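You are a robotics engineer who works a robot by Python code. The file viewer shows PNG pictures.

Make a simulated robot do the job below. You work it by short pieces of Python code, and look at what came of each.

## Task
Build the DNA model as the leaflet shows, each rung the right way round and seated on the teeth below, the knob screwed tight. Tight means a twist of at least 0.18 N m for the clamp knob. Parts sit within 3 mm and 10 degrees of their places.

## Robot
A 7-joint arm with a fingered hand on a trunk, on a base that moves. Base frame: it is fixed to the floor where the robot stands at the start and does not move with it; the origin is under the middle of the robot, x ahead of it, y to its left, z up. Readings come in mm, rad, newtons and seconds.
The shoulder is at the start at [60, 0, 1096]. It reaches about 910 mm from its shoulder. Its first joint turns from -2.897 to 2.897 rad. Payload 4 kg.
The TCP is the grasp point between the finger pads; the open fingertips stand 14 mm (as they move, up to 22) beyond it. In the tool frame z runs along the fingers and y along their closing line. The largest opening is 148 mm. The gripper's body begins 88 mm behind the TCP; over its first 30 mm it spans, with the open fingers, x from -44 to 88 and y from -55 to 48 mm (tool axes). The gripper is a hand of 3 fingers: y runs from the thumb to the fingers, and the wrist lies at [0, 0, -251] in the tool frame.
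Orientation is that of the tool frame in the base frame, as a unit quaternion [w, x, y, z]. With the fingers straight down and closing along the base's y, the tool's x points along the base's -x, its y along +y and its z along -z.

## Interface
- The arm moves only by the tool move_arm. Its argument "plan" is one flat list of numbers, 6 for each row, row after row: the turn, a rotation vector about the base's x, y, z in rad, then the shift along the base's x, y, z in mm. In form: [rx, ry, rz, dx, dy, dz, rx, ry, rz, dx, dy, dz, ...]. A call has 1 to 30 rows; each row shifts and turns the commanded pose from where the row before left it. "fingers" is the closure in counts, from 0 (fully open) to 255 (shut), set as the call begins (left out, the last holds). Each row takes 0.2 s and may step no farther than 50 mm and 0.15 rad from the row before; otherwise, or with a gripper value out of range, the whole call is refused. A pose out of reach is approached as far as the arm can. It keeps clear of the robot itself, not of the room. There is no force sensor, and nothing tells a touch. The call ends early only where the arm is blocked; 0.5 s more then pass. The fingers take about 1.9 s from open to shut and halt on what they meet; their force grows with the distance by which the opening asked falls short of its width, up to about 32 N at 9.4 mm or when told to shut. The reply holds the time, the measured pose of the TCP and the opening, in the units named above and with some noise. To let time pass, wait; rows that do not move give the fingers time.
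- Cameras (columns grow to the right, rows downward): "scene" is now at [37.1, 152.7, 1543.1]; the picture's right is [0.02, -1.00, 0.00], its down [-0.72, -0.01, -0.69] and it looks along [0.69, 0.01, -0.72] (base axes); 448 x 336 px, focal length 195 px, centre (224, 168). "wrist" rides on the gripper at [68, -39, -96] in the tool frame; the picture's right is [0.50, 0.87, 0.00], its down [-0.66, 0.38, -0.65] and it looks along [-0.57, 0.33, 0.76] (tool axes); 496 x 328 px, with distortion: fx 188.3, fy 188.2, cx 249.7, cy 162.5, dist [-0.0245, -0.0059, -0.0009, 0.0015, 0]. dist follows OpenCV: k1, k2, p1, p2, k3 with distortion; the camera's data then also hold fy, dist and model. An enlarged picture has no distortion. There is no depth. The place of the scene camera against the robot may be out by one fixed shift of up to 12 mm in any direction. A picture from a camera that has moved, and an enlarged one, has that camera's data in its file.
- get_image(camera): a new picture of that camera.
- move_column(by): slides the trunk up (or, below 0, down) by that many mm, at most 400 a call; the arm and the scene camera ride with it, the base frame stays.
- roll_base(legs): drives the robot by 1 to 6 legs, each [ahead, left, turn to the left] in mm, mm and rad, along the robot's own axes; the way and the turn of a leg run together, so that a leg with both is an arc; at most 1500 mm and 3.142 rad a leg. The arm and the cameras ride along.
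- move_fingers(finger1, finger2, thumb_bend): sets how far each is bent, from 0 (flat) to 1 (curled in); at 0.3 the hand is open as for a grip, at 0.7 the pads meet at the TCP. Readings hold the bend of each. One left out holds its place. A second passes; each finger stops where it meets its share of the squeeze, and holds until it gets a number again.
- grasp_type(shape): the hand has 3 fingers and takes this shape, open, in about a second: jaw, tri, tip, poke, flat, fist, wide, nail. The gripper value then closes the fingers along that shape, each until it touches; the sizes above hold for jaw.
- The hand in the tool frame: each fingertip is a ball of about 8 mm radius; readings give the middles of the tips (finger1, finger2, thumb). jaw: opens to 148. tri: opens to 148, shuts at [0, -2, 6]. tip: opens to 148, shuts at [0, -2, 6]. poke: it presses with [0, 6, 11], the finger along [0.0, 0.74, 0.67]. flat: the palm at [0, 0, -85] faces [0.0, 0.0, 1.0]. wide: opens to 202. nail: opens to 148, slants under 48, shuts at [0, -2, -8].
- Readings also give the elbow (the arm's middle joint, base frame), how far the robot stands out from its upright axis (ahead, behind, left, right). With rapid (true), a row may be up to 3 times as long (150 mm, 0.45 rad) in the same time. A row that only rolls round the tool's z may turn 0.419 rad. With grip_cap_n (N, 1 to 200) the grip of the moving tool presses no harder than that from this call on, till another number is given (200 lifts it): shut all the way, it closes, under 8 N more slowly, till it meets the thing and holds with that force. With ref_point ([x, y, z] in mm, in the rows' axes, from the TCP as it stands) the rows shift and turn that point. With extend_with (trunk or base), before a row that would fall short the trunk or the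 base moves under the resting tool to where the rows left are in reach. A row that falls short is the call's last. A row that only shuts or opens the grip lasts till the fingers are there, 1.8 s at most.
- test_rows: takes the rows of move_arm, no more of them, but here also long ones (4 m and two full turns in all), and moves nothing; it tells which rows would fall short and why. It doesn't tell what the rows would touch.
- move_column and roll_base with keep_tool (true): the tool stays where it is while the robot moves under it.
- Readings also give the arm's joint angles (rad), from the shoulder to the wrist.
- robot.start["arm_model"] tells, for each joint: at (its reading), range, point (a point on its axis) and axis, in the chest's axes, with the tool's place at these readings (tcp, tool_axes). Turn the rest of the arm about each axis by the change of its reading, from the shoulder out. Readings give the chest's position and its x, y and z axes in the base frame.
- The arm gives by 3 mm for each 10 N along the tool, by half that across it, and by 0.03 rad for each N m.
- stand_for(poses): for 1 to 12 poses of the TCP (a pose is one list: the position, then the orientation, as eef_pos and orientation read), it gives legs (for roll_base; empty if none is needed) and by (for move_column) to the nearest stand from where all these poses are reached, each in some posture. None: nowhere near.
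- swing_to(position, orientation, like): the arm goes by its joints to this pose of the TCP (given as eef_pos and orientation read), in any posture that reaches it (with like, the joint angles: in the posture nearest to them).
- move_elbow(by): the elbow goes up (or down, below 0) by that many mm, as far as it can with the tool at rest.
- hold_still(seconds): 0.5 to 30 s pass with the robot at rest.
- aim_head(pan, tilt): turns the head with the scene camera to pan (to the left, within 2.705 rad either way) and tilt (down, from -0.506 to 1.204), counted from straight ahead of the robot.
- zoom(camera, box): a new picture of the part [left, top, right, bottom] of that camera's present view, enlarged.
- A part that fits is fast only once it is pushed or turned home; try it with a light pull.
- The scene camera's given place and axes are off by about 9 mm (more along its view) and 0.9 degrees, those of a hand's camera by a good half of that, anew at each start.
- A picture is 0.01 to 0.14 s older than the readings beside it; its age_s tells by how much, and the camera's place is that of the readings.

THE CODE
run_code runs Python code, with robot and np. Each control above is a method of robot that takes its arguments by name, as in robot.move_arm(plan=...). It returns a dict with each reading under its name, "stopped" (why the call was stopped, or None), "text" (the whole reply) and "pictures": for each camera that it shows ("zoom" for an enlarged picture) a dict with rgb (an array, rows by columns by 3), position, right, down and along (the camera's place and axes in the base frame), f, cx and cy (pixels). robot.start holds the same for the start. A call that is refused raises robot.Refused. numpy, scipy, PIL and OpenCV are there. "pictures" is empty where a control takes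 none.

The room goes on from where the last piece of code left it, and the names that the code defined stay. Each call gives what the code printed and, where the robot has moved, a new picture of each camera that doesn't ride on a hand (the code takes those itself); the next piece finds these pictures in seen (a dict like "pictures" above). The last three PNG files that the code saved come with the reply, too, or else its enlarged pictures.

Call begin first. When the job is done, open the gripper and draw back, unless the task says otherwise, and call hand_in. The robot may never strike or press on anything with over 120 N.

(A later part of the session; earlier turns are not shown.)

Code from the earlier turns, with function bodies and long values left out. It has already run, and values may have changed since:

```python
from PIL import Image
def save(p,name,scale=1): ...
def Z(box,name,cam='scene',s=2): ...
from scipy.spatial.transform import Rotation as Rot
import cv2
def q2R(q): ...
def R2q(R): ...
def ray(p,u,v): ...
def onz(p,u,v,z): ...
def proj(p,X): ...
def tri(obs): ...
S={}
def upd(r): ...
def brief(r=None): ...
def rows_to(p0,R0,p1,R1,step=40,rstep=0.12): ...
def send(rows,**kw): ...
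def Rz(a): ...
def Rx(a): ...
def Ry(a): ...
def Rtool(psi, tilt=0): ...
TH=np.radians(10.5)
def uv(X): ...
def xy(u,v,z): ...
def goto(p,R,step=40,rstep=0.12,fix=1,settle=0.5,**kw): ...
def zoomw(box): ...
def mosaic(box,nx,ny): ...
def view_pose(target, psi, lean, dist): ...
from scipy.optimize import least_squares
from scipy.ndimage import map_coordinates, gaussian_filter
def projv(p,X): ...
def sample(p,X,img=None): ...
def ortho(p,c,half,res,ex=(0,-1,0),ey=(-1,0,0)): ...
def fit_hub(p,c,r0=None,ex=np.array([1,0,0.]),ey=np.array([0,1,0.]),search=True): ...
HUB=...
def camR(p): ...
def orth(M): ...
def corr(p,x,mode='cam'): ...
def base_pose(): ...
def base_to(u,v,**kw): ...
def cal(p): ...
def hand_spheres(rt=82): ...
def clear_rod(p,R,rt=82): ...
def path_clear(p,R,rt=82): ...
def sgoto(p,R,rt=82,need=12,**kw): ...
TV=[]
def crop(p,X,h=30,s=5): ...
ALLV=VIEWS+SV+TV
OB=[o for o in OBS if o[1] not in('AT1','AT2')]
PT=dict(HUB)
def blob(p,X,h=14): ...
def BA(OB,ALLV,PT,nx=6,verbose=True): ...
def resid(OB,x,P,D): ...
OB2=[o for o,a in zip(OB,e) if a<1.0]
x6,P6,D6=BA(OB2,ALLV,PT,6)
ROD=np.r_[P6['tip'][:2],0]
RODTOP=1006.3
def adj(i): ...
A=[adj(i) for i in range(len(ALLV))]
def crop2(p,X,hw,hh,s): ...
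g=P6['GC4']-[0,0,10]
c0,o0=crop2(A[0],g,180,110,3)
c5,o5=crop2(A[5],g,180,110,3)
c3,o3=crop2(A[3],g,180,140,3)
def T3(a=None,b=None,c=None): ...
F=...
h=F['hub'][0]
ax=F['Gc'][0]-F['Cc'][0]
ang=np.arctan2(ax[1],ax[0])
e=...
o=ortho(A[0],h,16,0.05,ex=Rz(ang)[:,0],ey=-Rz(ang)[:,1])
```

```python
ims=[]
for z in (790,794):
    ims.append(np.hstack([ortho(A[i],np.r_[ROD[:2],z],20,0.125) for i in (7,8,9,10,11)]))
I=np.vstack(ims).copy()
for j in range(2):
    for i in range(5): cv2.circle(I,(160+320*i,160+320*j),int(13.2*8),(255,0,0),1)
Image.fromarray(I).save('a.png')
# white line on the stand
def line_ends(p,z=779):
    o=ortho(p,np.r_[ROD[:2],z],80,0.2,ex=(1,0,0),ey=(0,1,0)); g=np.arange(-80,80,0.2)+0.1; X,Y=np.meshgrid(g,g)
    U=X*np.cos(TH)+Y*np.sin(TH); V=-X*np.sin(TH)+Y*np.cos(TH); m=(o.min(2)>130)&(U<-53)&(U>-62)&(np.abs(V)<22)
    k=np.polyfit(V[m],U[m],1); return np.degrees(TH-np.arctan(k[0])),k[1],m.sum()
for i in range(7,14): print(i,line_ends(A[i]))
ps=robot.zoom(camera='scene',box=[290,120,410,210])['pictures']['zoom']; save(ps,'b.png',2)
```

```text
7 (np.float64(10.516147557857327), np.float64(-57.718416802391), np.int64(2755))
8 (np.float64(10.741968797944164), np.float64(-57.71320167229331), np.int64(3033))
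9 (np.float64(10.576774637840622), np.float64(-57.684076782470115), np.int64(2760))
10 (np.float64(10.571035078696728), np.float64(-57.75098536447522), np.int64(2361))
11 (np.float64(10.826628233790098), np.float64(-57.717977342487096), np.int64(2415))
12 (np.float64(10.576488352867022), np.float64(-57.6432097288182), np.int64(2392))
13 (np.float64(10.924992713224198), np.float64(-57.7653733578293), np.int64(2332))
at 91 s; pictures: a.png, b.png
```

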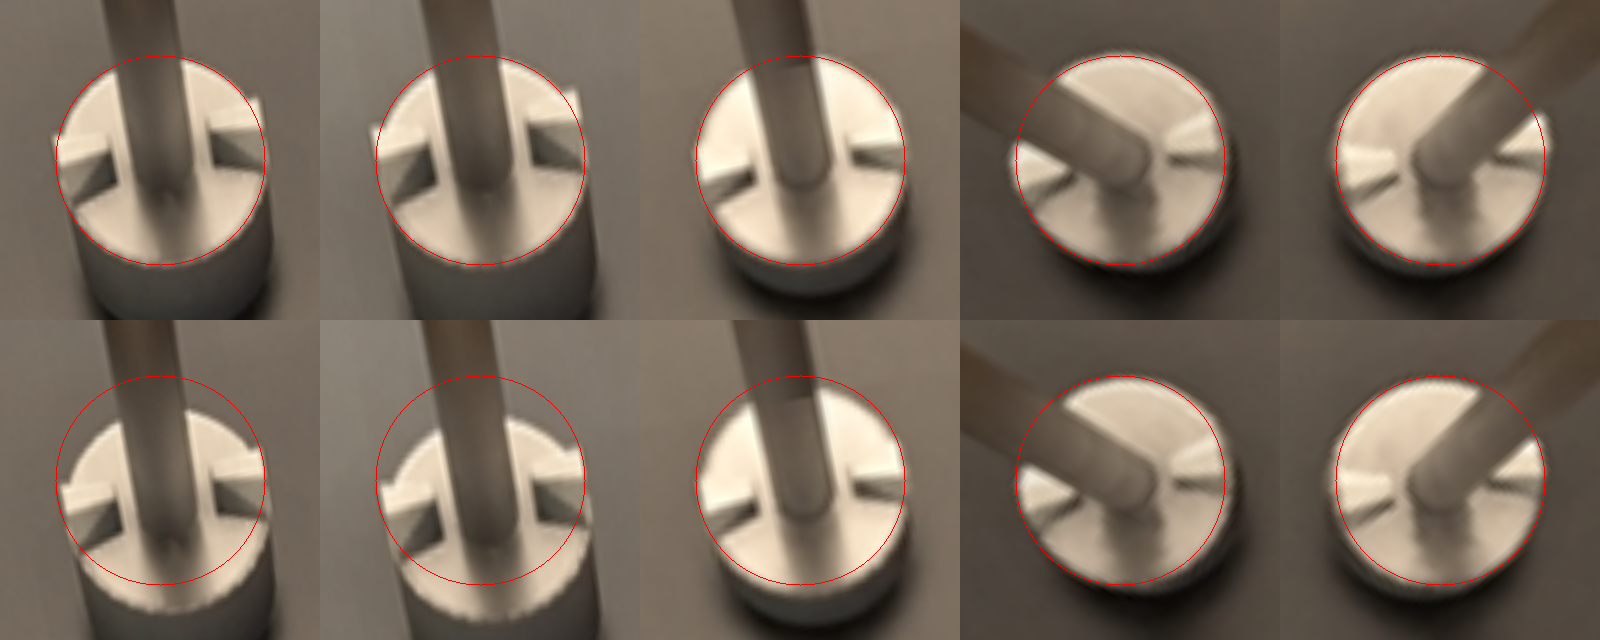

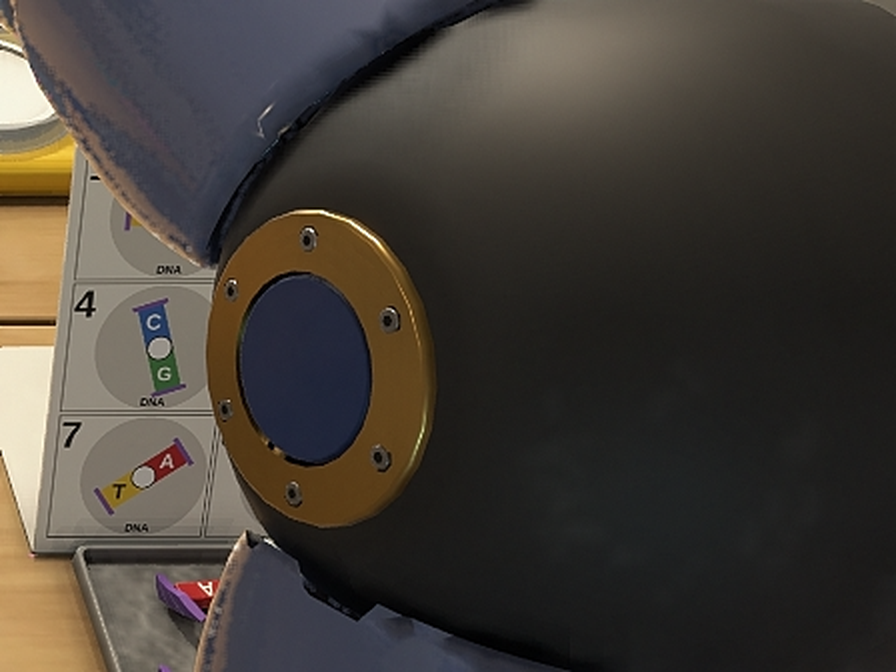

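```python
STH=10.7; HTOP=785.4; TAU=8
for n in ('AT3','AT4','GC2','GC3','GC4'): HUB[n]=np.r_[P6[n][:2],HTOP]
for n in ('AT1','AT2','GC1','AT5'): HUB[n]=np.r_[(HUB[n]+xy(5.5,-6,0))[:2],HTOP]
def dvec(psi): return np.array([np.cos(np.radians(psi)),np.sin(np.radians(psi)),0])
def grasp_pose(H,psi,sf=35,dz=3.3,tau=TAU):
    R=Rtool(psi,tau); F=np.array(H)-sf*dvec(psi)+[0,0,-11+dz]; return F-R@np.array([0,8.66,6]),R
def colmask(I,col):
    hsv=cv2.cvtColor(I.astype(np.uint8),cv2.COLOR_RGB2HSV); h,s,v=[hsv[...,i].astype(int) for i in range(3)]
    if col=='A': return ((h<8)|(h>172))&(s>90)&(v>50)
    if col=='T': return (h>17)&(h<32)&(s>130)&(v>60)
    if col=='G': return (h>38)&(h<80)&(s>60)&(v>35)
    if col=='C': return (h>98)&(h<118)&(s>90)&(v>50)
    if col=='P': return (h>130)&(h<162)&(s>60)&(v>30)
def rung_axis(p,H,cols):
    g=np.arange(-50,50,0.25)+0.125; X,Y=np.meshgrid(g,g); I=sample(p,np.stack([H[0]+X,H[1]+Y,np.full_like(X,H[2]-4.3)],-1)); r=np.hypot(X,Y); out=[]
    for c in cols:
        m=colmask(I,c).astype(np.uint8); m=cv2.morphologyEx(m,cv2.MORPH_CLOSE,np.ones((21,21),np.uint8))>0; m&=(r>22)&(r<42)
        n,lab,st,_=cv2.connectedComponentsWithStats(m.astype(np.uint8)); m=lab==1+st[1:,4].argmax()
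        out.append((X[m].mean(),Y[m].mean(),m.sum()/16))
    return np.degrees(np.arctan2(out[1][1]-out[0][1],out[1][0]-out[0][0])),out
print([rung_axis(A[i],HUB['AT4'],'TA') for i in (0,4,5,6)])
sgoto(xy(560,60,1080),Rtool(-30),fix=0)
upd(robot.move_arm(plan=[0]*6,fingers=195))
base_to(160,-110)
p_,R_=grasp_pose(HUB['AT4'],-79.5)
goto(p_+[0,0,150],R_,fix=0); goto(p_+[0,0,60],R_); brief()
m=cal(mosaic([130,20,400,260],2,2)); save(m,'a.png')
```

```text
[(np.float64(-82.32372434023304), [(np.float64(-6.549756421612046), np.float64(30.873582816651904), np.float64(352.8125)), (np.float64(1.8566331923890063), np.float64(-31.49590380549683), np.float64(354.75))]), (np.float64(-82.4504881580193), [(np.float64(-4.677076875387477), np.float64(31.252660673692912), np.float64(302.4375)), (np.float64(3.631777108433735), np.float64(-31.44066265060241), np.float64(311.25))]), (np.float64(-82.32246367712987), [(np.float64(-9.294260129183794), np.float64(29.260055783910747), np.float64(425.75)), (np.float64(-1.1328135756574418), np.float64(-31.282063197026023), np.float64(453.9375))]), (np.float64(-82.43008040704426), [(np.float64(-5.159075241284223), np.float64(31.186355130982864), np.float64(317.3125)), (np.float64(3.1683262094423936), np.float64(-31.475544006217213), np.float64(321.6875))])]
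base [ 160.421 -119.434 1094.3  ] 10.392990598687762
t 104.7 p [626.7, -25.4, 841.3] q [0.071, 0.993, 0.092, 0.005] open 34.7 bend [0.61, 0.61, 0.6] 
  tips [[22.4, 13.1, 6.1], [-22.4, 12.7, 6.1], [-0.7, -25.1, 5.6]] J [-0.079, 0.567, -0.044, 2.1, -0.253, 0.496, 1.834]
at 105 s; pictures: scene, a.png
```

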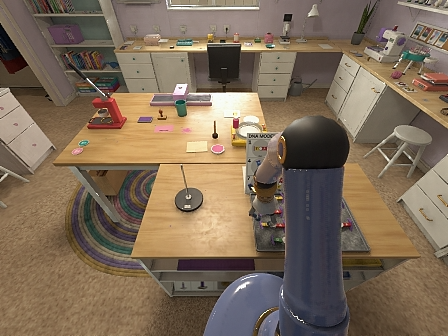

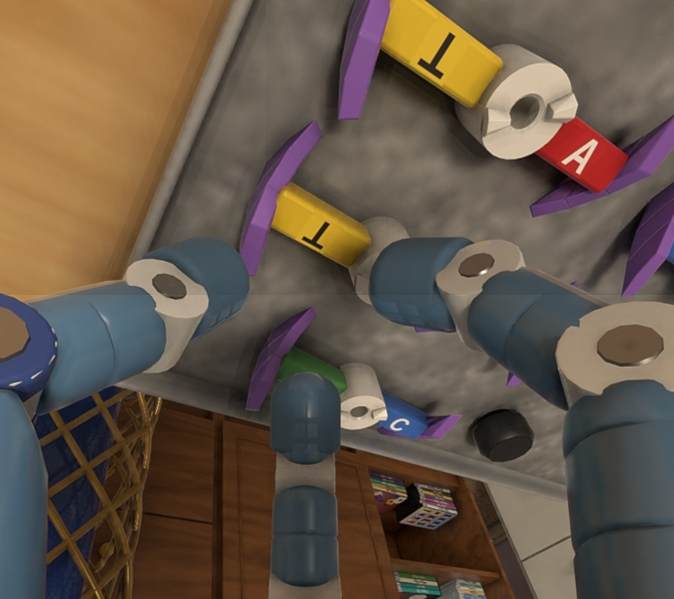

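```python
def pol(r,a,z): return [r*np.cos(np.radians(a)),r*np.sin(np.radians(a)),z]
def wire():
    L=[np.array([pol(13.3,a,0) for a in range(0,361,10)]),np.array([pol(4.6,a,0) for a in range(0,361,20)]),np.array([pol(13.3,a,-22) for a in range(0,361,10)])]
    for o in (0,180):
        L.append(np.array([pol(54.8,6.9+o,0),pol(54.8,18+o,0),pol(54.8,28.3+o,0),pol(49.3,28.3+o,0),pol(49.3,18+o,0),pol(49.3,6.9+o,0),pol(54.8,6.9+o,0),pol(54.8,-6.9+o,-8.6),pol(54.8,-18+o,-15.3),pol(54.8,-28.2+o,-21.6),pol(49.3,-28.2+o,-21.6)]))
        L.append(np.array([[13,6.3,-4.3],[48,6.3,-4.3],[49,-6.3,-4.3],[13,-6.3,-4.3]])@Rz(np.radians(o)).T)
    return L
WIRE=wire()
def draw(p,items,s=1.5,extra=()):
    I=cv2.resize(p['rgb'],None,fx=s,fy=s,interpolation=cv2.INTER_CUBIC)
    def pl(X,col):
        if ((X-p['position'])@p['along']).min()<10: return
        q=projv(p,X)*s-0.5; cv2.polylines(I,[np.round(q*16).astype(np.int32)],False,col,1,cv2.LINE_AA,4)
    for H,R in items:
        for w in WIRE: pl(H+w@R.T,(0,255,255))
    for X in extra: pl(np.array(X,float),(255,0,0))
    return I
ANG={'AT4':-82.4,'GC4':-87.5,'AT3':rung_axis(A[4],HUB['AT3'],'TA')[0],'GC3':rung_axis(A[0],HUB['GC3'],'CG')[0],'GC2':rung_axis(A[1],HUB['GC2'],'CG')[0]}; print(ANG)
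Image.fromarray(draw(m,[(HUB[n],Rz(np.radians(a))) for n,a in ANG.items()])).save('a.png')
print(fit_hub(m,HUB['AT3']),HUB['AT3'])
```

```text
{'AT4': -82.4, 'GC4': -87.5, 'AT3': np.float64(-77.02933641557874), 'GC3': np.float64(-82.01488041036997), 'GC2': np.float64(-76.71744055642478)}
(array([698.126, -57.429, 785.4  ]), np.float64(13.189950959874952), np.float64(0.7333333333333333)) [698.481 -56.499 785.4  ]
at 105 s; pictures: a.png
```

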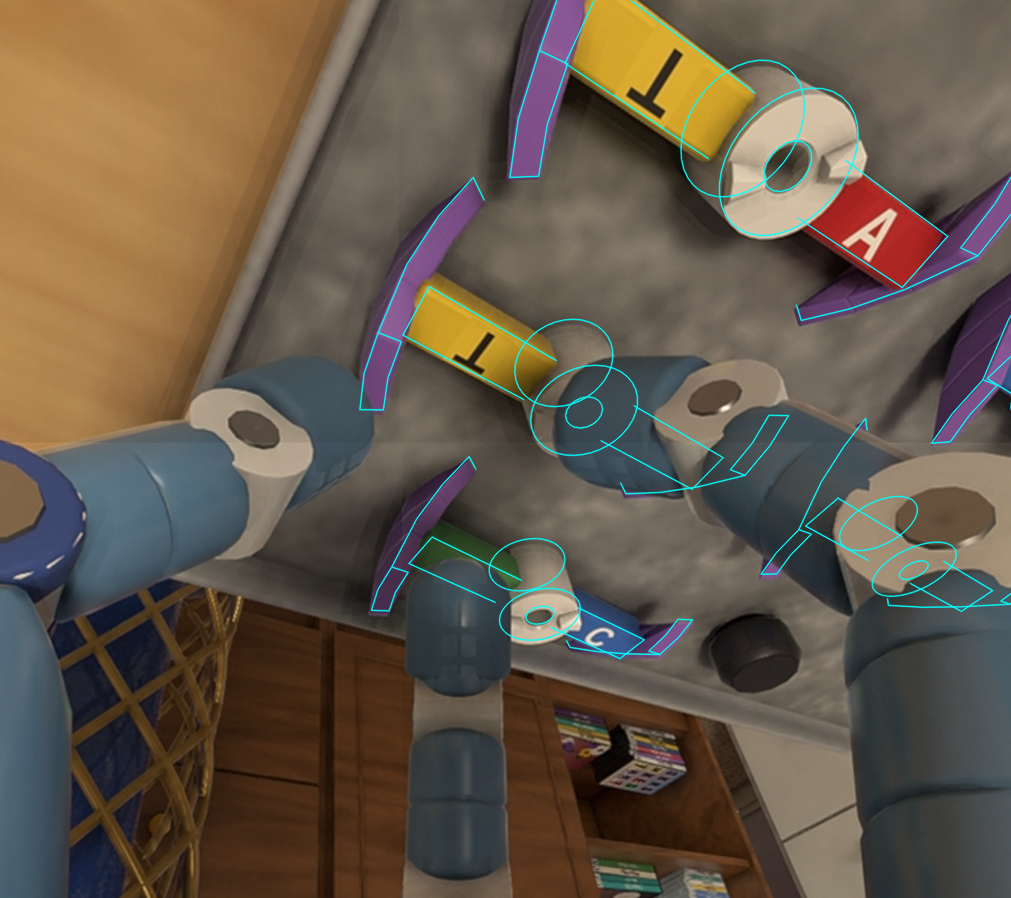

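```python
def balls(p):
    out=[]
    for t in S['r']['fingertips']:
        c=p['tp']+p['tR']@np.array(t); d=c-p['position']; d/=np.linalg.norm(d); e1=np.cross(d,p['right']); e1/=np.linalg.norm(e1); e2=np.cross(d,e1)
        th=np.linspace(0,2*np.pi,30); out.append(c+8*(np.cos(th)[:,None]*e1+np.sin(th)[:,None]*e2))
    return out
GB=[190,90,370,250]
p_,R_=grasp_pose(HUB['AT4']+[-0.2,-0.5,0],-82.4)
goto(p_+[0,0,22],R_,step=20,fix=2); brief(); print(S['p']-p_)
m=cal(mosaic(GB,2,2)); Image.fromarray(draw(m,[(HUB['AT4'],Rz(np.radians(-82.4)))],1.3,balls(m))).save('a.png')
```

```text
t 107.9 p [628.6, -25.0, 804.8] q [0.072, 0.995, 0.068, 0.003] open 34.7 bend [0.61, 0.61, 0.6] 
  tips [[22.4, 13.1, 6.1], [-22.4, 12.7, 6.1], [-0.7, -25.1, 5.6]] J [-0.106, 0.67, -0.073, 2.075, -0.237, 0.428, 1.885]
[-0.681 -0.265 22.364]
at 108 s; pictures: scene, a.png
```

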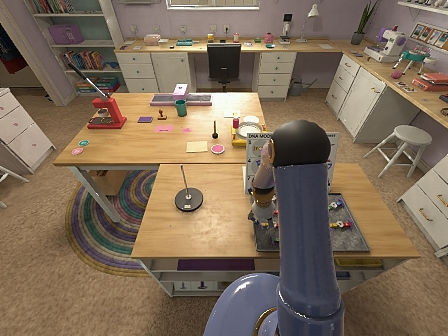

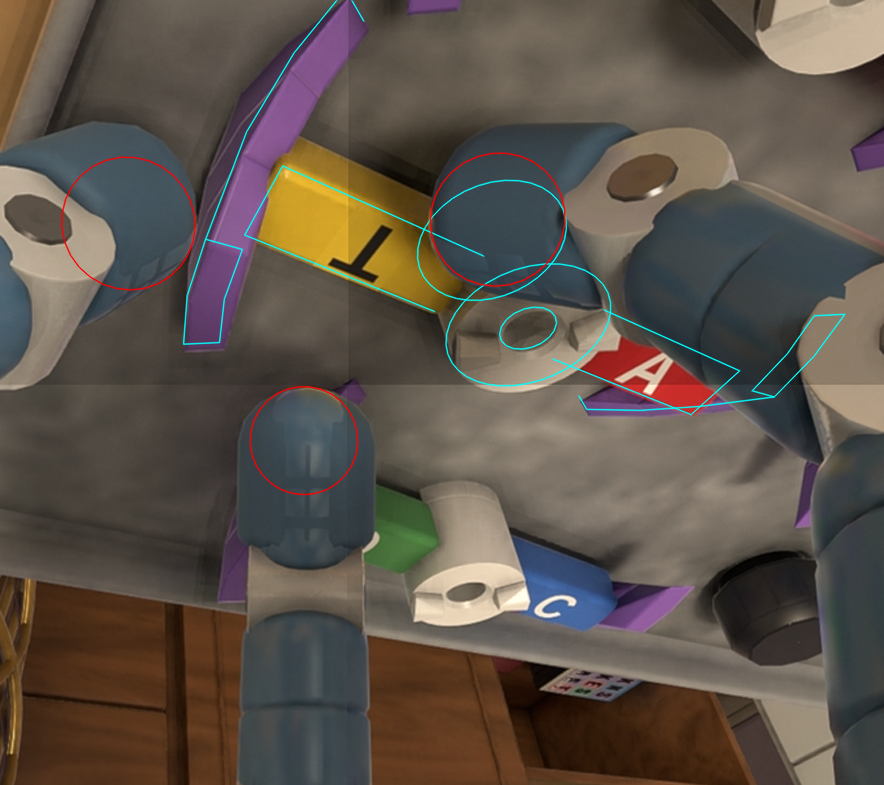

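```python
H4=HUB['AT4']+[-0.2,-1.1,0]
p_,R_=grasp_pose(H4,-82.4)
goto(p_+[0,0,1],R_,step=6,fix=1); brief(); print(S['p']-p_)
m1=cal(mosaic(GB,2,2)); I1=draw(m1,[(H4,Rz(np.radians(-82.4)))],1.3,balls(m1)); Image.fromarray(I1).save('a.png')
r=upd(robot.move_arm(plan=[0]*6*3,fingers=255,grip_cap_n=7)); r=upd(robot.hold_still(seconds=1.5)); brief()
m2=cal(mosaic(GB,2,2)); Image.fromarray(draw(m2,[(H4,Rz(np.radians(-82.4)))],1.3,balls(m2))).save('b.png')
```

```text
t 110.5 p [629.7, -24.9, 783.2] q [0.067, 0.996, 0.061, 0.005] open 34.6 bend [0.61, 0.61, 0.6] 
  tips [[22.4, 13.1, 6.1], [-22.4, 12.7, 6.1], [-0.7, -25.1, 5.6]] J [-0.106, 0.724, -0.08, 2.07, -0.23, 0.367, 1.89]
[0.419 0.435 0.764]
t 113.5 p [629.6, -24.9, 783.1] q [0.067, 0.996, 0.061, 0.005] open 16.8 bend [0.67, 0.67, 0.65] 
  tips [[13.0, 6.7, 5.8], [-13.1, 6.5, 6.1], [-0.2, -15.7, 6.0]] J [-0.106, 0.724, -0.08, 2.07, -0.23, 0.367, 1.89]
at 114 s; pictures: scene, a.png, b.png
```

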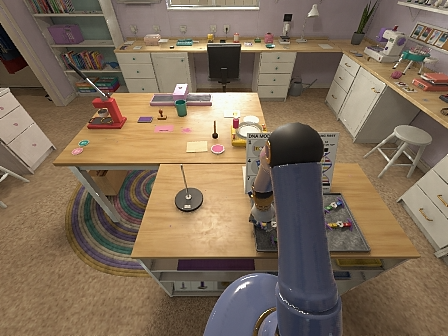

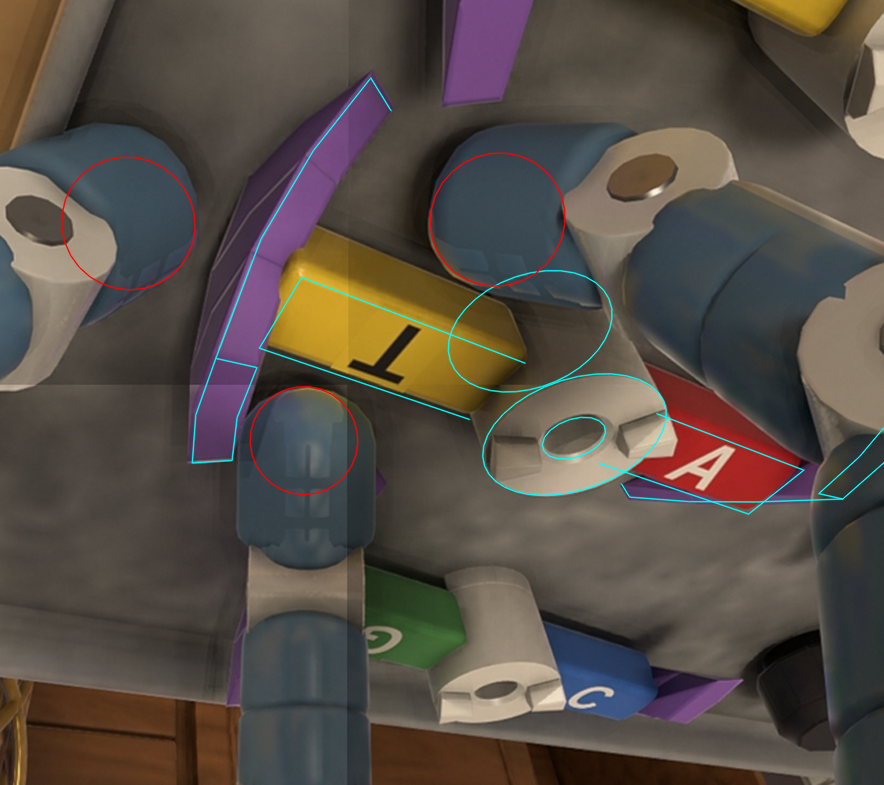

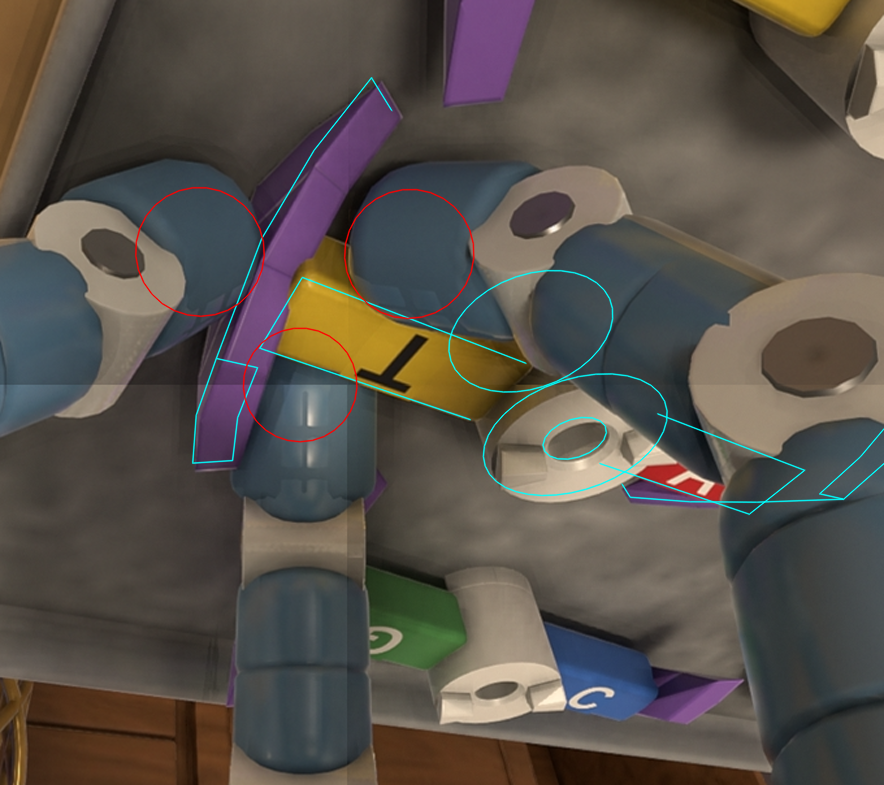

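```python
goto(S['p']+[0,0,12],S['R'],step=4,fix=0); goto(S['p']+[0,0,60],S['R'],step=15,fix=0); brief()
m3=cal(mosaic(GB,2,2)); save(m3,'b.png',1.3)
# edge model, rung frame: +x from the gripped end to the hub, z up, origin on the hub top
def seg(a,b,n,m=0.12):
    a=np.array(a);b=np.array(b);t=np.linspace(m,1-m,n)[:,None]; return [(p,(b-a)/np.linalg.norm(b-a)) for p in a+(b-a)*t]
def arc(r,z,a0,a1,n): return [(np.array(pol(r,a,z)),np.array(pol(1,a+90,0))) for a in np.linspace(a0,a1,n)]
o=180
EG={'rim':arc(13.25,0,-125,10,22)+arc(13.25,0,115,190,10),'bore':arc(4.6,0,0,345,24),
 'topout':seg(pol(54.8,6.9+o,0),pol(54.8,18+o,0),5)+seg(pol(54.8,18+o,0),pol(54.8,28.3+o,0),5),
 'topend':seg(pol(54.8,28.3+o,0),pol(49.3,28.3+o,0),6),
 'topin':seg(pol(49.3,6.9+o,0),pol(49.3,18+o,0),5)+seg(pol(49.3,18+o,0),pol(49.3,28.3+o,0),5),
 'lowend':seg(pol(54.8,-28.2+o,-21.2),pol(49.3,-28.2+o,-21.2),6),
 'lowin':seg(pol(49.3,-28.2+o,-21.2),pol(49.3,-18+o,-15.3),6),
 'arm':seg([-36,-6.3,-4.5],[-16,-6.3,-4.5],8)}
EP=np.array([e[0] for k in EG for e in EG[k]]); ET=np.array([e[1] for k in EG for e in EG[k]]); EK=np.array([k for k in EG for e in EG[k]])
def edge_meas(p,H,R,w):
    X=H+EP@R.T; q=projv(p,X); t=projv(p,X+0.5*ET@R.T)-q; t/=np.linalg.norm(t,axis=1)[:,None]; n=np.c_[-t[:,1],t[:,0]]
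    s=np.arange(-w,w+0.01,0.25); I=np.log(p['rgb'].astype(float)+12); G=0
    for c in range(3):
        prof=0
        for a in (-2,-1,0,1,2):
            Q=q[:,None]+n[:,None]*s[None,:,None]+a*t[:,None]; prof=prof+map_coordinates(I[...,c],[Q[...,1]-0.5,Q[...,0]-0.5],order=1,mode='nearest')/5
        G=G+np.gradient(gaussian_filter(prof,(0,3)),axis=1)**2
    G=np.sqrt(G)*np.exp(-0.5*(s/(w*0.9))**2); j=G.argmax(1)
    return q+n*s[j][:,None],n,G.max(1)
def fit_pose(p,H,R,bias=None,flat=False,ws=(12,7,4,3),sig_r=0.06,sig_t=4):
    H0,R0=H.copy(),R.copy(); b=np.zeros(len(EP)) if bias is None else bias; k=p['f']/700
    sg=np.r_[sig_t,sig_t,0.02 if flat else sig_t,[0.0005 if flat else sig_r]*2,sig_r]; x=np.zeros(6)
    for w in ws:
        Q,n,g=edge_meas(p,H,R,w*k); wt=(g>0.004)*np.isfinite(b)
        def res(x):
            Rr=R0@Rot.from_rotvec(x[3:]).as_matrix(); e=(((Q-projv(p,H0+R0@x[:3]+EP@Rr.T))*n).sum(1)/k-np.nan_to_num(b))*wt
            return np.r_[e/0.8,x/sg]
        s=least_squares(res,x,loss='cauchy',f_scale=max(1,w/3)); x=s.x; H=H0+R0@x[:3]; R=R0@Rot.from_rotvec(x[3:]).as_matrix()
    e=((Q-projv(p,H+EP@R.T))*n).sum(1)/k; sd=np.sqrt(np.diag(np.linalg.inv(s.jac.T@s.jac)))
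    return H,R,e,Q,sd
def drawfit(p,H,R,Q,s=1.3,extra=()):
    I=draw(p,[(H,R)],s,extra)
    for q in Q: cv2.circle(I,tuple(np.round(q*s-0.5).astype(int).tolist()),2,(255,255,0),-1)
    return I
Hf,Rf,e1,Q,sd=fit_pose(m1,H4,Rz(np.radians(-82.4)),flat=True,ws=(6,4,3)); print(Hf-H4,Rot.from_matrix(Rf).as_euler('xyz',degrees=True),sd)
for k in EG: print(k,e1[EK==k].round(1))
Image.fromarray(drawfit(m1,Hf,Rf,Q)).save('a.png')
Hg,Rg,e,Q,sd=fit_pose(m1,H4,Rz(np.radians(-82.4)),ws=(6,4,3)); print('free',Hg-H4,Rot.from_matrix(Rg).as_euler('xyz',degrees=True),sd)
```

```text
t 116.7 p [628.3, -23.1, 855.5] q [0.067, 0.996, 0.062, 0.005] open 17.1 bend [0.66, 0.67, 0.65] 
  tips [[13.0, 6.7, 5.8], [-13.1, 6.5, 6.1], [-0.2, -15.7, 6.0]] J [-0.075, 0.534, -0.04, 2.084, -0.222, 0.543, 1.859]
[0.252 0.128 0.005] [ -0.006   0.001 -82.754] [0.064 0.086 0.022 0.001 0.    0.002]
rim [-0.4  0.1  1.3  0.6  0.8  0.8  1.3  1.3  1.5  1.5  1.5  1.7  1.7  1.6  1.6  1.6  1.6  1.6  1.5  1.7  1.7 -1.8 -1.9 -1.9 -2.1 -2.  -2.  -2.  -1.9
 -1.9 -1.8 -1.8]
bore [-2.  -2.1 -1.9 -1.8 -1.2 -0.   1.   1.   0.9  0.7  0.7  0.8  1.1  1.   0.4 -0.7 -1.1 -1.3 -1.6 -1.7 -1.7 -1.8 -1.8 -1.9]
topout [1.7 1.7 0.5 1.5 1.  0.8 0.6 0.6 0.9 0.6]
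topend [0.3 0.5 0.3 0.3 2.  2. ]
topin [-2.2 -1.5 -1.5 -0.7 -1.2 -1.4 -1.4 -1.4 -1.1 -0.6]
lowend [-0.2 -0.2 -0.2  0.   0.   0.1]
lowin [ 0.7  0.5  0.2  0.2 -0.   0. ]
arm [-0.3 -0.3 -0.3 -0.3 -0.5 -0.7 -0.7 -0.7]
free [0.783 0.674 0.859] [ -0.426   0.315 -82.834] [0.114 0.123 0.151 0.008 0.003 0.003]
at 117 s; pictures: scene, b.png, a.png
```

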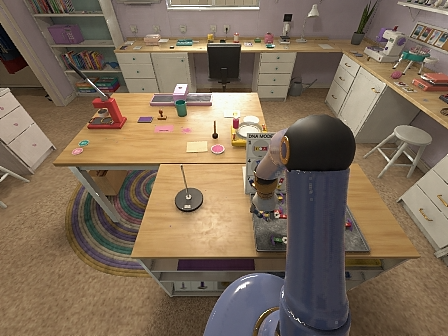

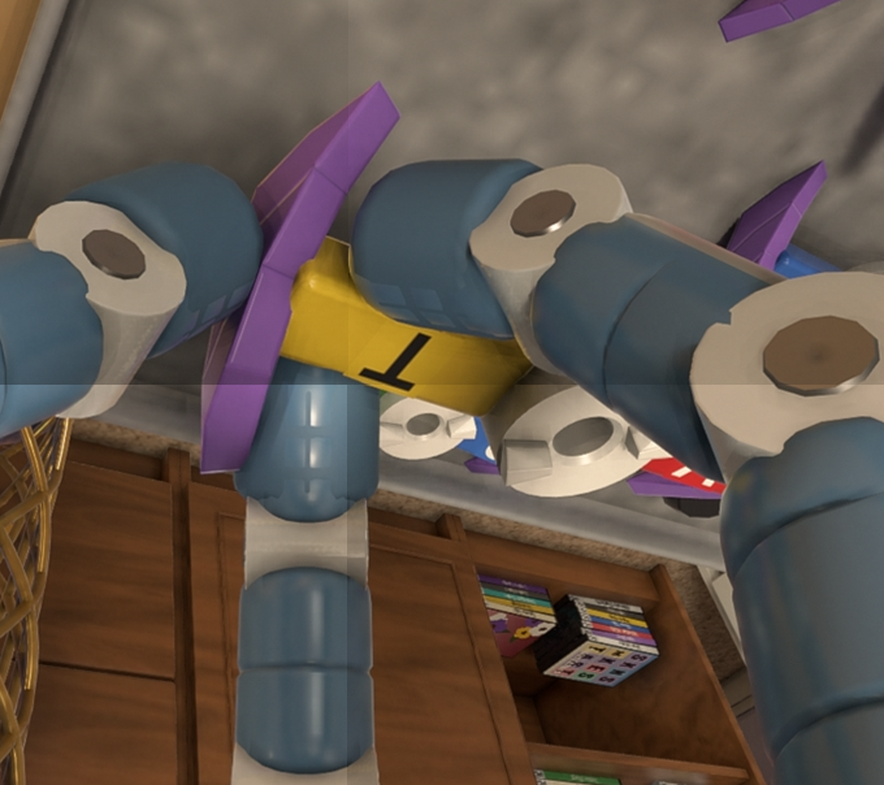

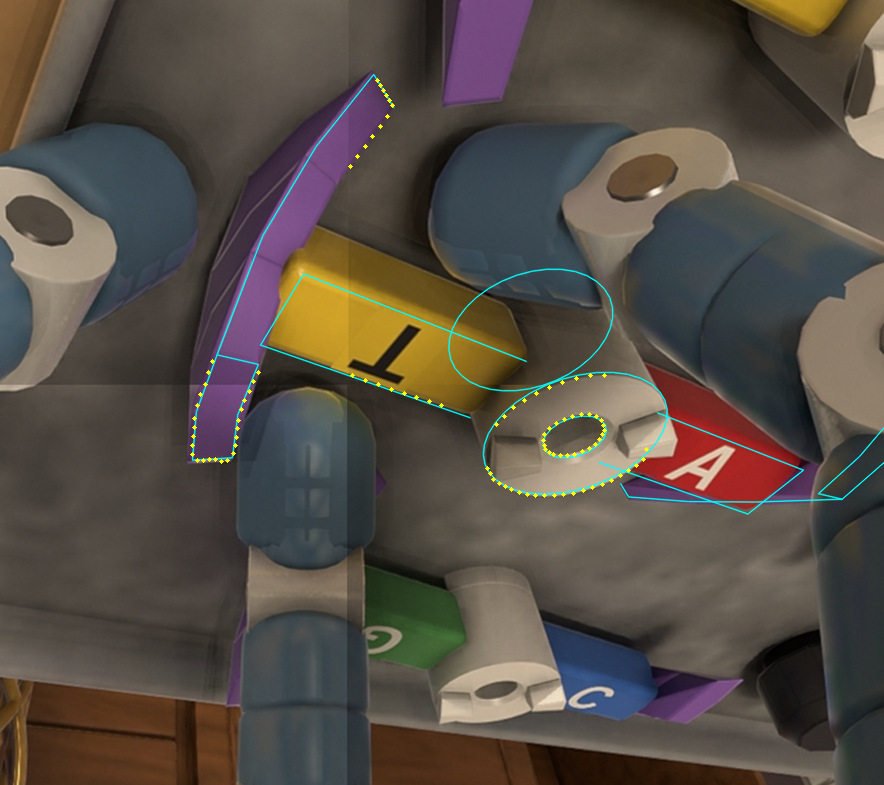

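```python
def totool(p,H,R): return p['tR'].T@(H-p['tp']),p['tR'].T@R
def fromtool(p,h,r): return p['tp']+p['tR']@h,p['tR']@r
h0,r0=totool(m1,Hg,Rg)
def inhand(p,h,r,show=None,ws=(14,8,4,3)):
    H,R=fromtool(p,h,r); H,R,e,Q,sd=fit_pose(p,H,R,ws=ws); h,r=totool(p,H,R)
    print('in hand',h,'rel deg',Rot.from_matrix(r0.T@r).as_euler('xyz',degrees=True),'world',H,Rot.from_matrix(R).as_euler('xyz',degrees=True),'med',np.median(np.abs(e)).round(2),'inl',np.mean(np.abs(e)<1.2).round(2))
    if show: Image.fromarray(drawfit(p,H,R,Q)).save(show)
    return h,r
print(h0)
hb,rb=inhand(m2,h0,r0)
h,r=inhand(m3,hb,rb,'a.png')
upd(robot.hold_still(seconds=8))
m4=cal(mosaic(GB,2,2)); h,r=inhand(m4,h,r,'b.png')
```

```text
[ 0.848 44.227  2.897]
in hand [ 0.162 45.804  2.996] rel deg [-1.036  0.587 -0.823] world [635.348 -70.33  786.271] [ -1.467   0.895 -83.662] med 0.77 inl 0.63
in hand [ 0.584 46.437  4.118] rel deg [-1.83   1.084  0.033] world [634.657 -69.238 857.645] [ -2.263   1.399 -82.695] med 0.77 inl 0.58
in hand [ 0.764 46.34   3.396] rel deg [-2.631  0.555 -0.133] world [634.81  -69.024 858.347] [ -3.065   0.869 -82.858] med 0.91 inl 0.56
at 125 s; pictures: scene, a.png, b.png
```

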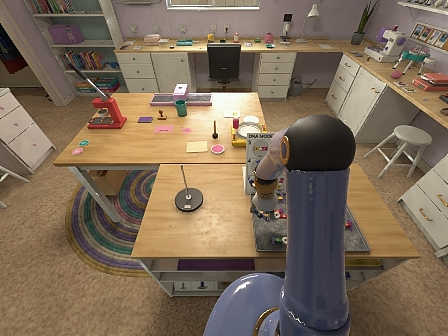

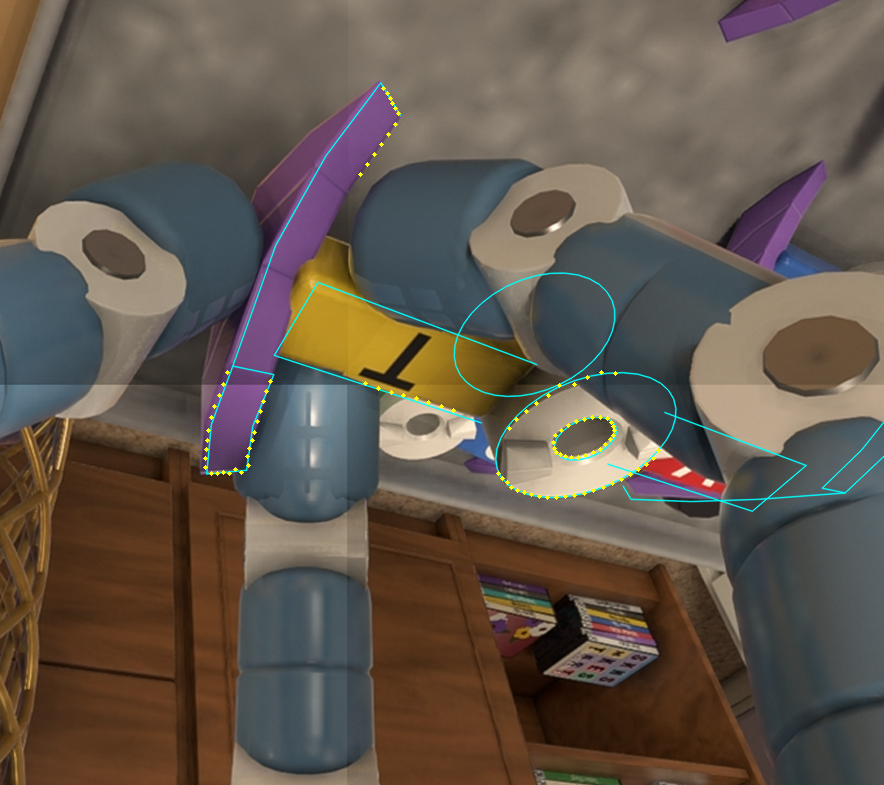

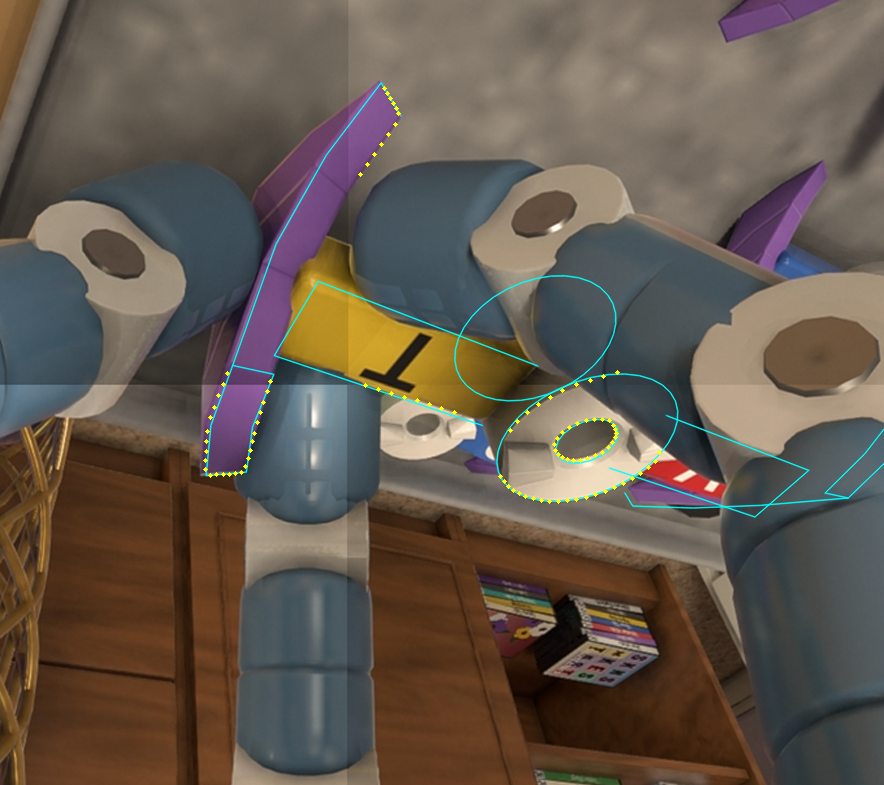

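```python
def edge_meas(p,H,R,w):
    X=H+EP@R.T; q=projv(p,X); t=projv(p,X+0.5*ET@R.T)-q; t/=np.linalg.norm(t,axis=1)[:,None]; n=np.c_[-t[:,1],t[:,0]]
    s=np.arange(-w,w+0.01,0.125); I=p['rgb'].astype(float)/128; G=0
    for c in range(3):
        prof=0
        for a in (-2,-1,0,1,2):
            Q=q[:,None]+n[:,None]*s[None,:,None]+a*t[:,None]; prof=prof+map_coordinates(I[...,c],[Q[...,1]-0.5,Q[...,0]-0.5],order=1,mode='nearest')/5
        G=G+np.gradient(gaussian_filter(prof,(0,6)),axis=1)**2
    G=2*np.sqrt(G)*np.exp(-0.5*(s/(w*1.0))**2); j=G.argmax(1)
    return q+n*s[j][:,None],n,G.max(1)
def fit_pose(p,H,R,bias=None,flat=False,ws=(12,7,4,3),sig_r=0.06,sig_t=4,sig_z=None):
    H0,R0=H.copy(),R.copy(); b=np.zeros(len(EP)) if bias is None else bias; k=p['f']/700
    sg=np.r_[sig_t,sig_t,sig_z or sig_t,[0.0002 if flat else sig_r]*2,sig_r]; x=np.zeros(6)
    for w in ws:
        Q,n,g=edge_meas(p,H,R,w*k); wt=(g>0.004)*np.isfinite(b)
        def res(x):
            Rr=R0@Rot.from_rotvec(x[3:]).as_matrix(); e=(((Q-projv(p,H0+R0@x[:3]+EP@Rr.T))*n).sum(1)/k-np.nan_to_num(b))*wt
            e=e/0.5; c=max(1,w/2.5); e=np.sign(e)*c*np.sqrt(np.log1p((e/c)**2))
            return np.r_[e,x/sg]
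        s=least_squares(res,x); x=s.x; H=H0+R0@x[:3]; R=R0@Rot.from_rotvec(x[3:]).as_matrix()
    e=((Q-projv(p,H+EP@R.T))*n).sum(1)/k; sd=np.sqrt(np.diag(np.linalg.inv(s.jac.T@s.jac)))
    return H,R,e,Q,sd
EG={'rim':arc(13.1,0,-125,-5,20)+arc(13.1,0,140,190,8),'bore':arc(4.55,-0.3,0,345,24),
 'topout':seg(pol(54.8,6.9+o,0),pol(54.8,18+o,0),5)+seg(pol(54.8,18+o,0),pol(54.8,28.3+o,0),5),
 'topend':seg(pol(54.8,28.3+o,0),pol(49.3,28.3+o,0),6),
 'topin':seg(pol(49.3,6.9+o,0),pol(49.3,18+o,0),5)+seg(pol(49.3,18+o,0),pol(49.3,28.3+o,0),5),
 'lowend':seg(pol(54.8,-28.2+o,-21.2),pol(49.3,-28.2+o,-21.2),6),
 'lowin':seg(pol(49.3,-28.2+o,-21.2),pol(49.3,-18+o,-15.3),6),
 'arm':seg([-36,-6.3,-4.5],[-16,-6.3,-4.5],8),
 'armend':seg([-13.5,6,-4.5],[-13.5,-5,-4.5],1)}
del EG['armend']
EP=np.array([e[0] for k in EG for e in EG[k]]); ET=np.array([e[1] for k in EG for e in EG[k]]); EK=np.array([k for k in EG for e in EG[k]])
Hg,Rg,e1,Q,sd=fit_pose(m1,H4,Rz(np.radians(-82.4)),flat=True,ws=(6,4,3)); print(Hg-H4,Rot.from_matrix(Rg).as_euler('xyz',degrees=True),sd)
for k in EG: print(k,e1[EK==k].round(1))
BIAS=e1.copy()
h0,r0=totool(m1,Hg,Rg); print(h0)
def inhand(p,h,r,show=None,ws=(14,8,4,3),full=False):
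    H,R=fromtool(p,h,r); H,R,e,Q,sd=fit_pose(p,H,R,bias=BIAS,ws=ws); h,r=totool(p,H,R); e=e-BIAS
    print('in hand',h,'rel deg',Rot.from_matrix(r0.T@r).as_euler('xyz',degrees=True),'world',H,Rot.from_matrix(R).as_euler('xyz',degrees=True),'med',np.median(np.abs(e)).round(2),'inl',np.mean(np.abs(e)<1.0).round(2))
    if full:
        print(sd)
        for k in EG: print(k,e[EK==k].round(1))
    if show: Image.fromarray(drawfit(p,H,R,Q)).save(show)
    return h,r
hb,rb=inhand(m2,h0,r0)
h,r=inhand(m3,hb,rb)
h,r=inhand(m4,h,r,full=True)
upd(robot.hold_still(seconds=8)); brief()
m5=cal(mosaic(GB,2,2)); h,r=inhand(m5,h,r,'b.png')
```

```text
[0.985 0.811 1.095] [ -0.002   0.002 -82.503] [0.056 0.077 0.073 0.    0.    0.001]
rim [-0.5 -1.2  1.5  1.1  1.1  0.9  0.9  0.8  0.6  0.6  0.4  0.4  0.3  0.2  0.2 -0.1 -0.1 -0.3 -0.3 -0.5 -0.5 -0.4 -0.6 -0.4 -0.2 -0.2  0.1  0.4]
bore [-2.5 -2.6 -2.7 -2.7 -2.5 -1.6  0.4  0.9  1.   1.1  1.3  1.7  2.   2.3  2.2  1.3  0.3 -0.6 -1.2 -1.7 -1.9 -2.1 -2.3 -2.3]
topout [2.2 2.2 0.5 2.  1.3 2.5 0.  0.3 0.4 2.2]
topend [0.6 0.6 0.6 0.6 0.6 0.5]
topin [-1.  -1.3 -1.2 -0.7 -1.2 -1.3 -1.2 -1.3 -1.2 -0.5]
lowend [-0.1  0.3  0.4 -0.8 -0.8 -0.5]
lowin [ 0.3  0.2  0.1 -0.2 -0.1  0. ]
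arm [-1.3 -1.2 -1.1 -0.9 -1.3 -1.4 -1.3 -1.3]
[ 1.066 44.148  2.648]
in hand [ 0.43  45.623  2.445] rel deg [ 0.185  0.678 -0.414] world [635.583 -70.046 786.793] [  0.184   0.681 -82.917] med 0.13 inl 0.89
in hand [ 1.144 46.056  3.133] rel deg [0.146 1.265 0.647] world [635.148 -68.663 858.57 ] [  0.137   1.268 -81.742] med 0.15 inl 0.87
in hand [ 1.256 46.065  2.561] rel deg [-0.858  0.687  0.471] world [635.25  -68.582 859.138] [ -0.867   0.69  -81.917] med 0.13 inl 0.89
[0.06  0.057 0.06  0.003 0.001 0.001]
rim [ 1.8 -0.2 -0.4  0.1  0.1  0.2  0.1  0.1  0.2  0.   0.1  0.1  0.1 -0.  -0.  -0.  -0.   0.   0.   0.  -0.2 -0.1  0.1  0.2  0.1  0.1  0.2 -0.1]
bore [-0.   2.3  0.1  0.1  0.2 -0.  -0.  -0.1 -0.  -0.1 -0.1 -0.1 -0.1 -0.1  0.1  0.2  0.2 -0.1 -0.2 -0.1 -0.2 -0.1 -0.  -0.2]
topout [-0.2 -1.1  1.2 -0.5  0.5 -1.6  0.7  0.4  0.4 -1.6]
topend [-0.  -0.  -0.   0.1 -0.  -0.2]
topin [ 0.3  0.1 -0.5 -1.1 -0.   0.  -0.5 -0.1  0.5  1.7]
lowend [-0.  -0.3 -0.3  1.1  1.2  1.2]
lowin [ 0.1  0.1 -0.   0.1 -0.2 -0.6]
arm [ 0.1  0.2  0.   0.3 -0.4 -0.4 -0.4 -0.4]
t 132.7 p [628.3, -23.1, 855.5] q [0.067, 0.996, 0.062, 0.005] open 17.2 bend [0.67, 0.67, 0.65] 
  tips [[13.0, 6.7, 5.8], [-13.2, 7.6, 6.3], [-0.2, -15.7, 6.0]] J [-0.075, 0.534, -0.04, 2.084, -0.222, 0.543, 1.859]
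in hand [ 0.148 46.075  2.723] rel deg [ 0.985  0.805 -0.085] world [634.154 -68.75  858.977] [  0.976   0.807 -82.474] med 0.17 inl 0.9
at 133 s; pictures: scene, b.png
```

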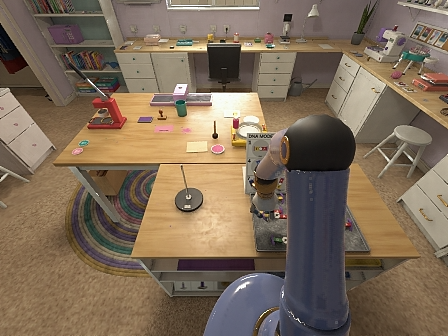

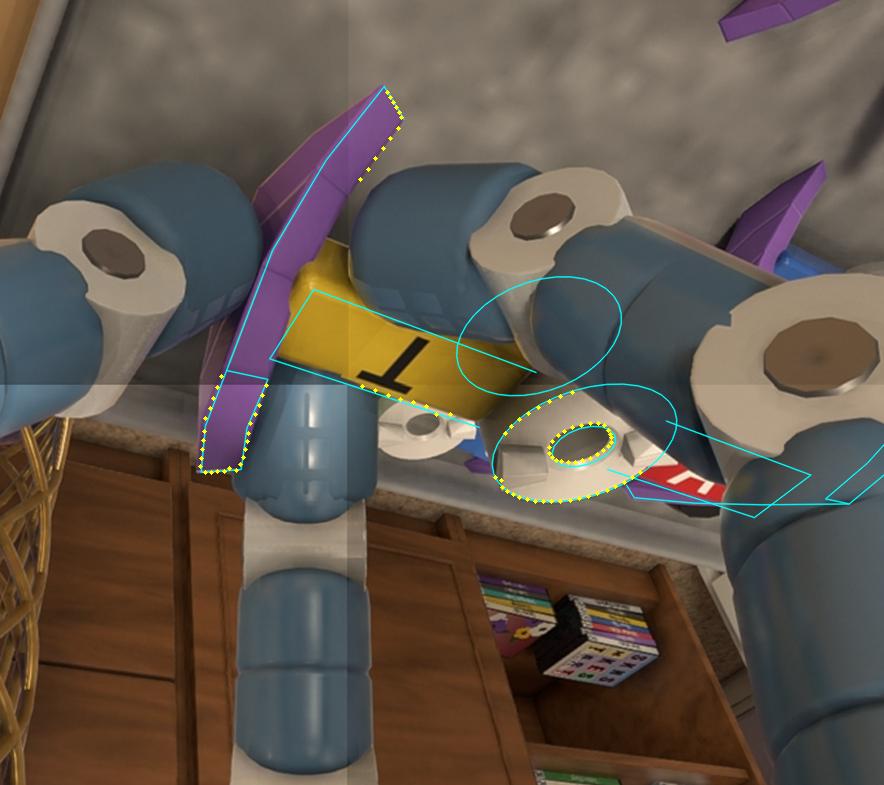

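```python
def place_pose(psi,ztop,h,r,off=(0,0)):
    R=Rz(np.radians(psi))@r.T; return np.array([ROD[0]+off[0],ROD[1]+off[1],ztop])-R@h,R
PSI=STH-90
goto(xy(600,-90,1065),S['R'],fix=0,step=30)
base_to(160,135)
p_,R_=place_pose(PSI,1062,h,r0)
sgoto(p_,R_,rt=17,step=30); brief()
m=cal(mosaic(GB,2,2)); h,r=inhand(m,h,r)
def rodline(): 
    th=np.linspace(0,2*np.pi,24); return [np.c_[ROD[0]+3.2*np.cos(th),ROD[1]+3.2*np.sin(th),np.full(24,RODTOP)],np.array([[ROD[0],ROD[1],RODTOP],[ROD[0],ROD[1],790]])]
Image.fromarray(draw(m,[fromtool(m,h,r)],1.3,rodline())).save('a.png')
def szoom(X,hw=30,name='b.png'):
    p=robot.get_image(camera='scene')['pictures']['scene']; u,v=proj(p,X); pz=robot.zoom(camera='scene',box=[float(u-hw),float(v-hw*.75),float(u+hw),float(v+hw*.75)])['pictures']['zoom']
    if name: save(pz,name,2)
    return pz
pz=szoom(np.r_[ROD[:2],1025])
```

```text
base [ 159.653  127.745 1094.5  ] 10.31099578904899
t 141.1 p [693.2, 374.5, 1056.8] q [0.07, 0.993, 0.093, 0.008] open 17.4 bend [0.67, 0.67, 0.65] 
  tips [[13.0, 6.7, 5.8], [-12.0, 6.2, 5.0], [-0.2, -15.7, 6.0]] J [-0.257, 0.625, 0.031, 1.185, -0.157, 1.37, 1.883]
in hand [ 1.344 46.853  2.802] rel deg [-0.695  1.198  0.441] world [ 703.205  328.782 1060.615] [ -0.641   0.823 -78.366] med 0.19 inl 0.91
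at 141 s; pictures: scene, a.png, b.png
```

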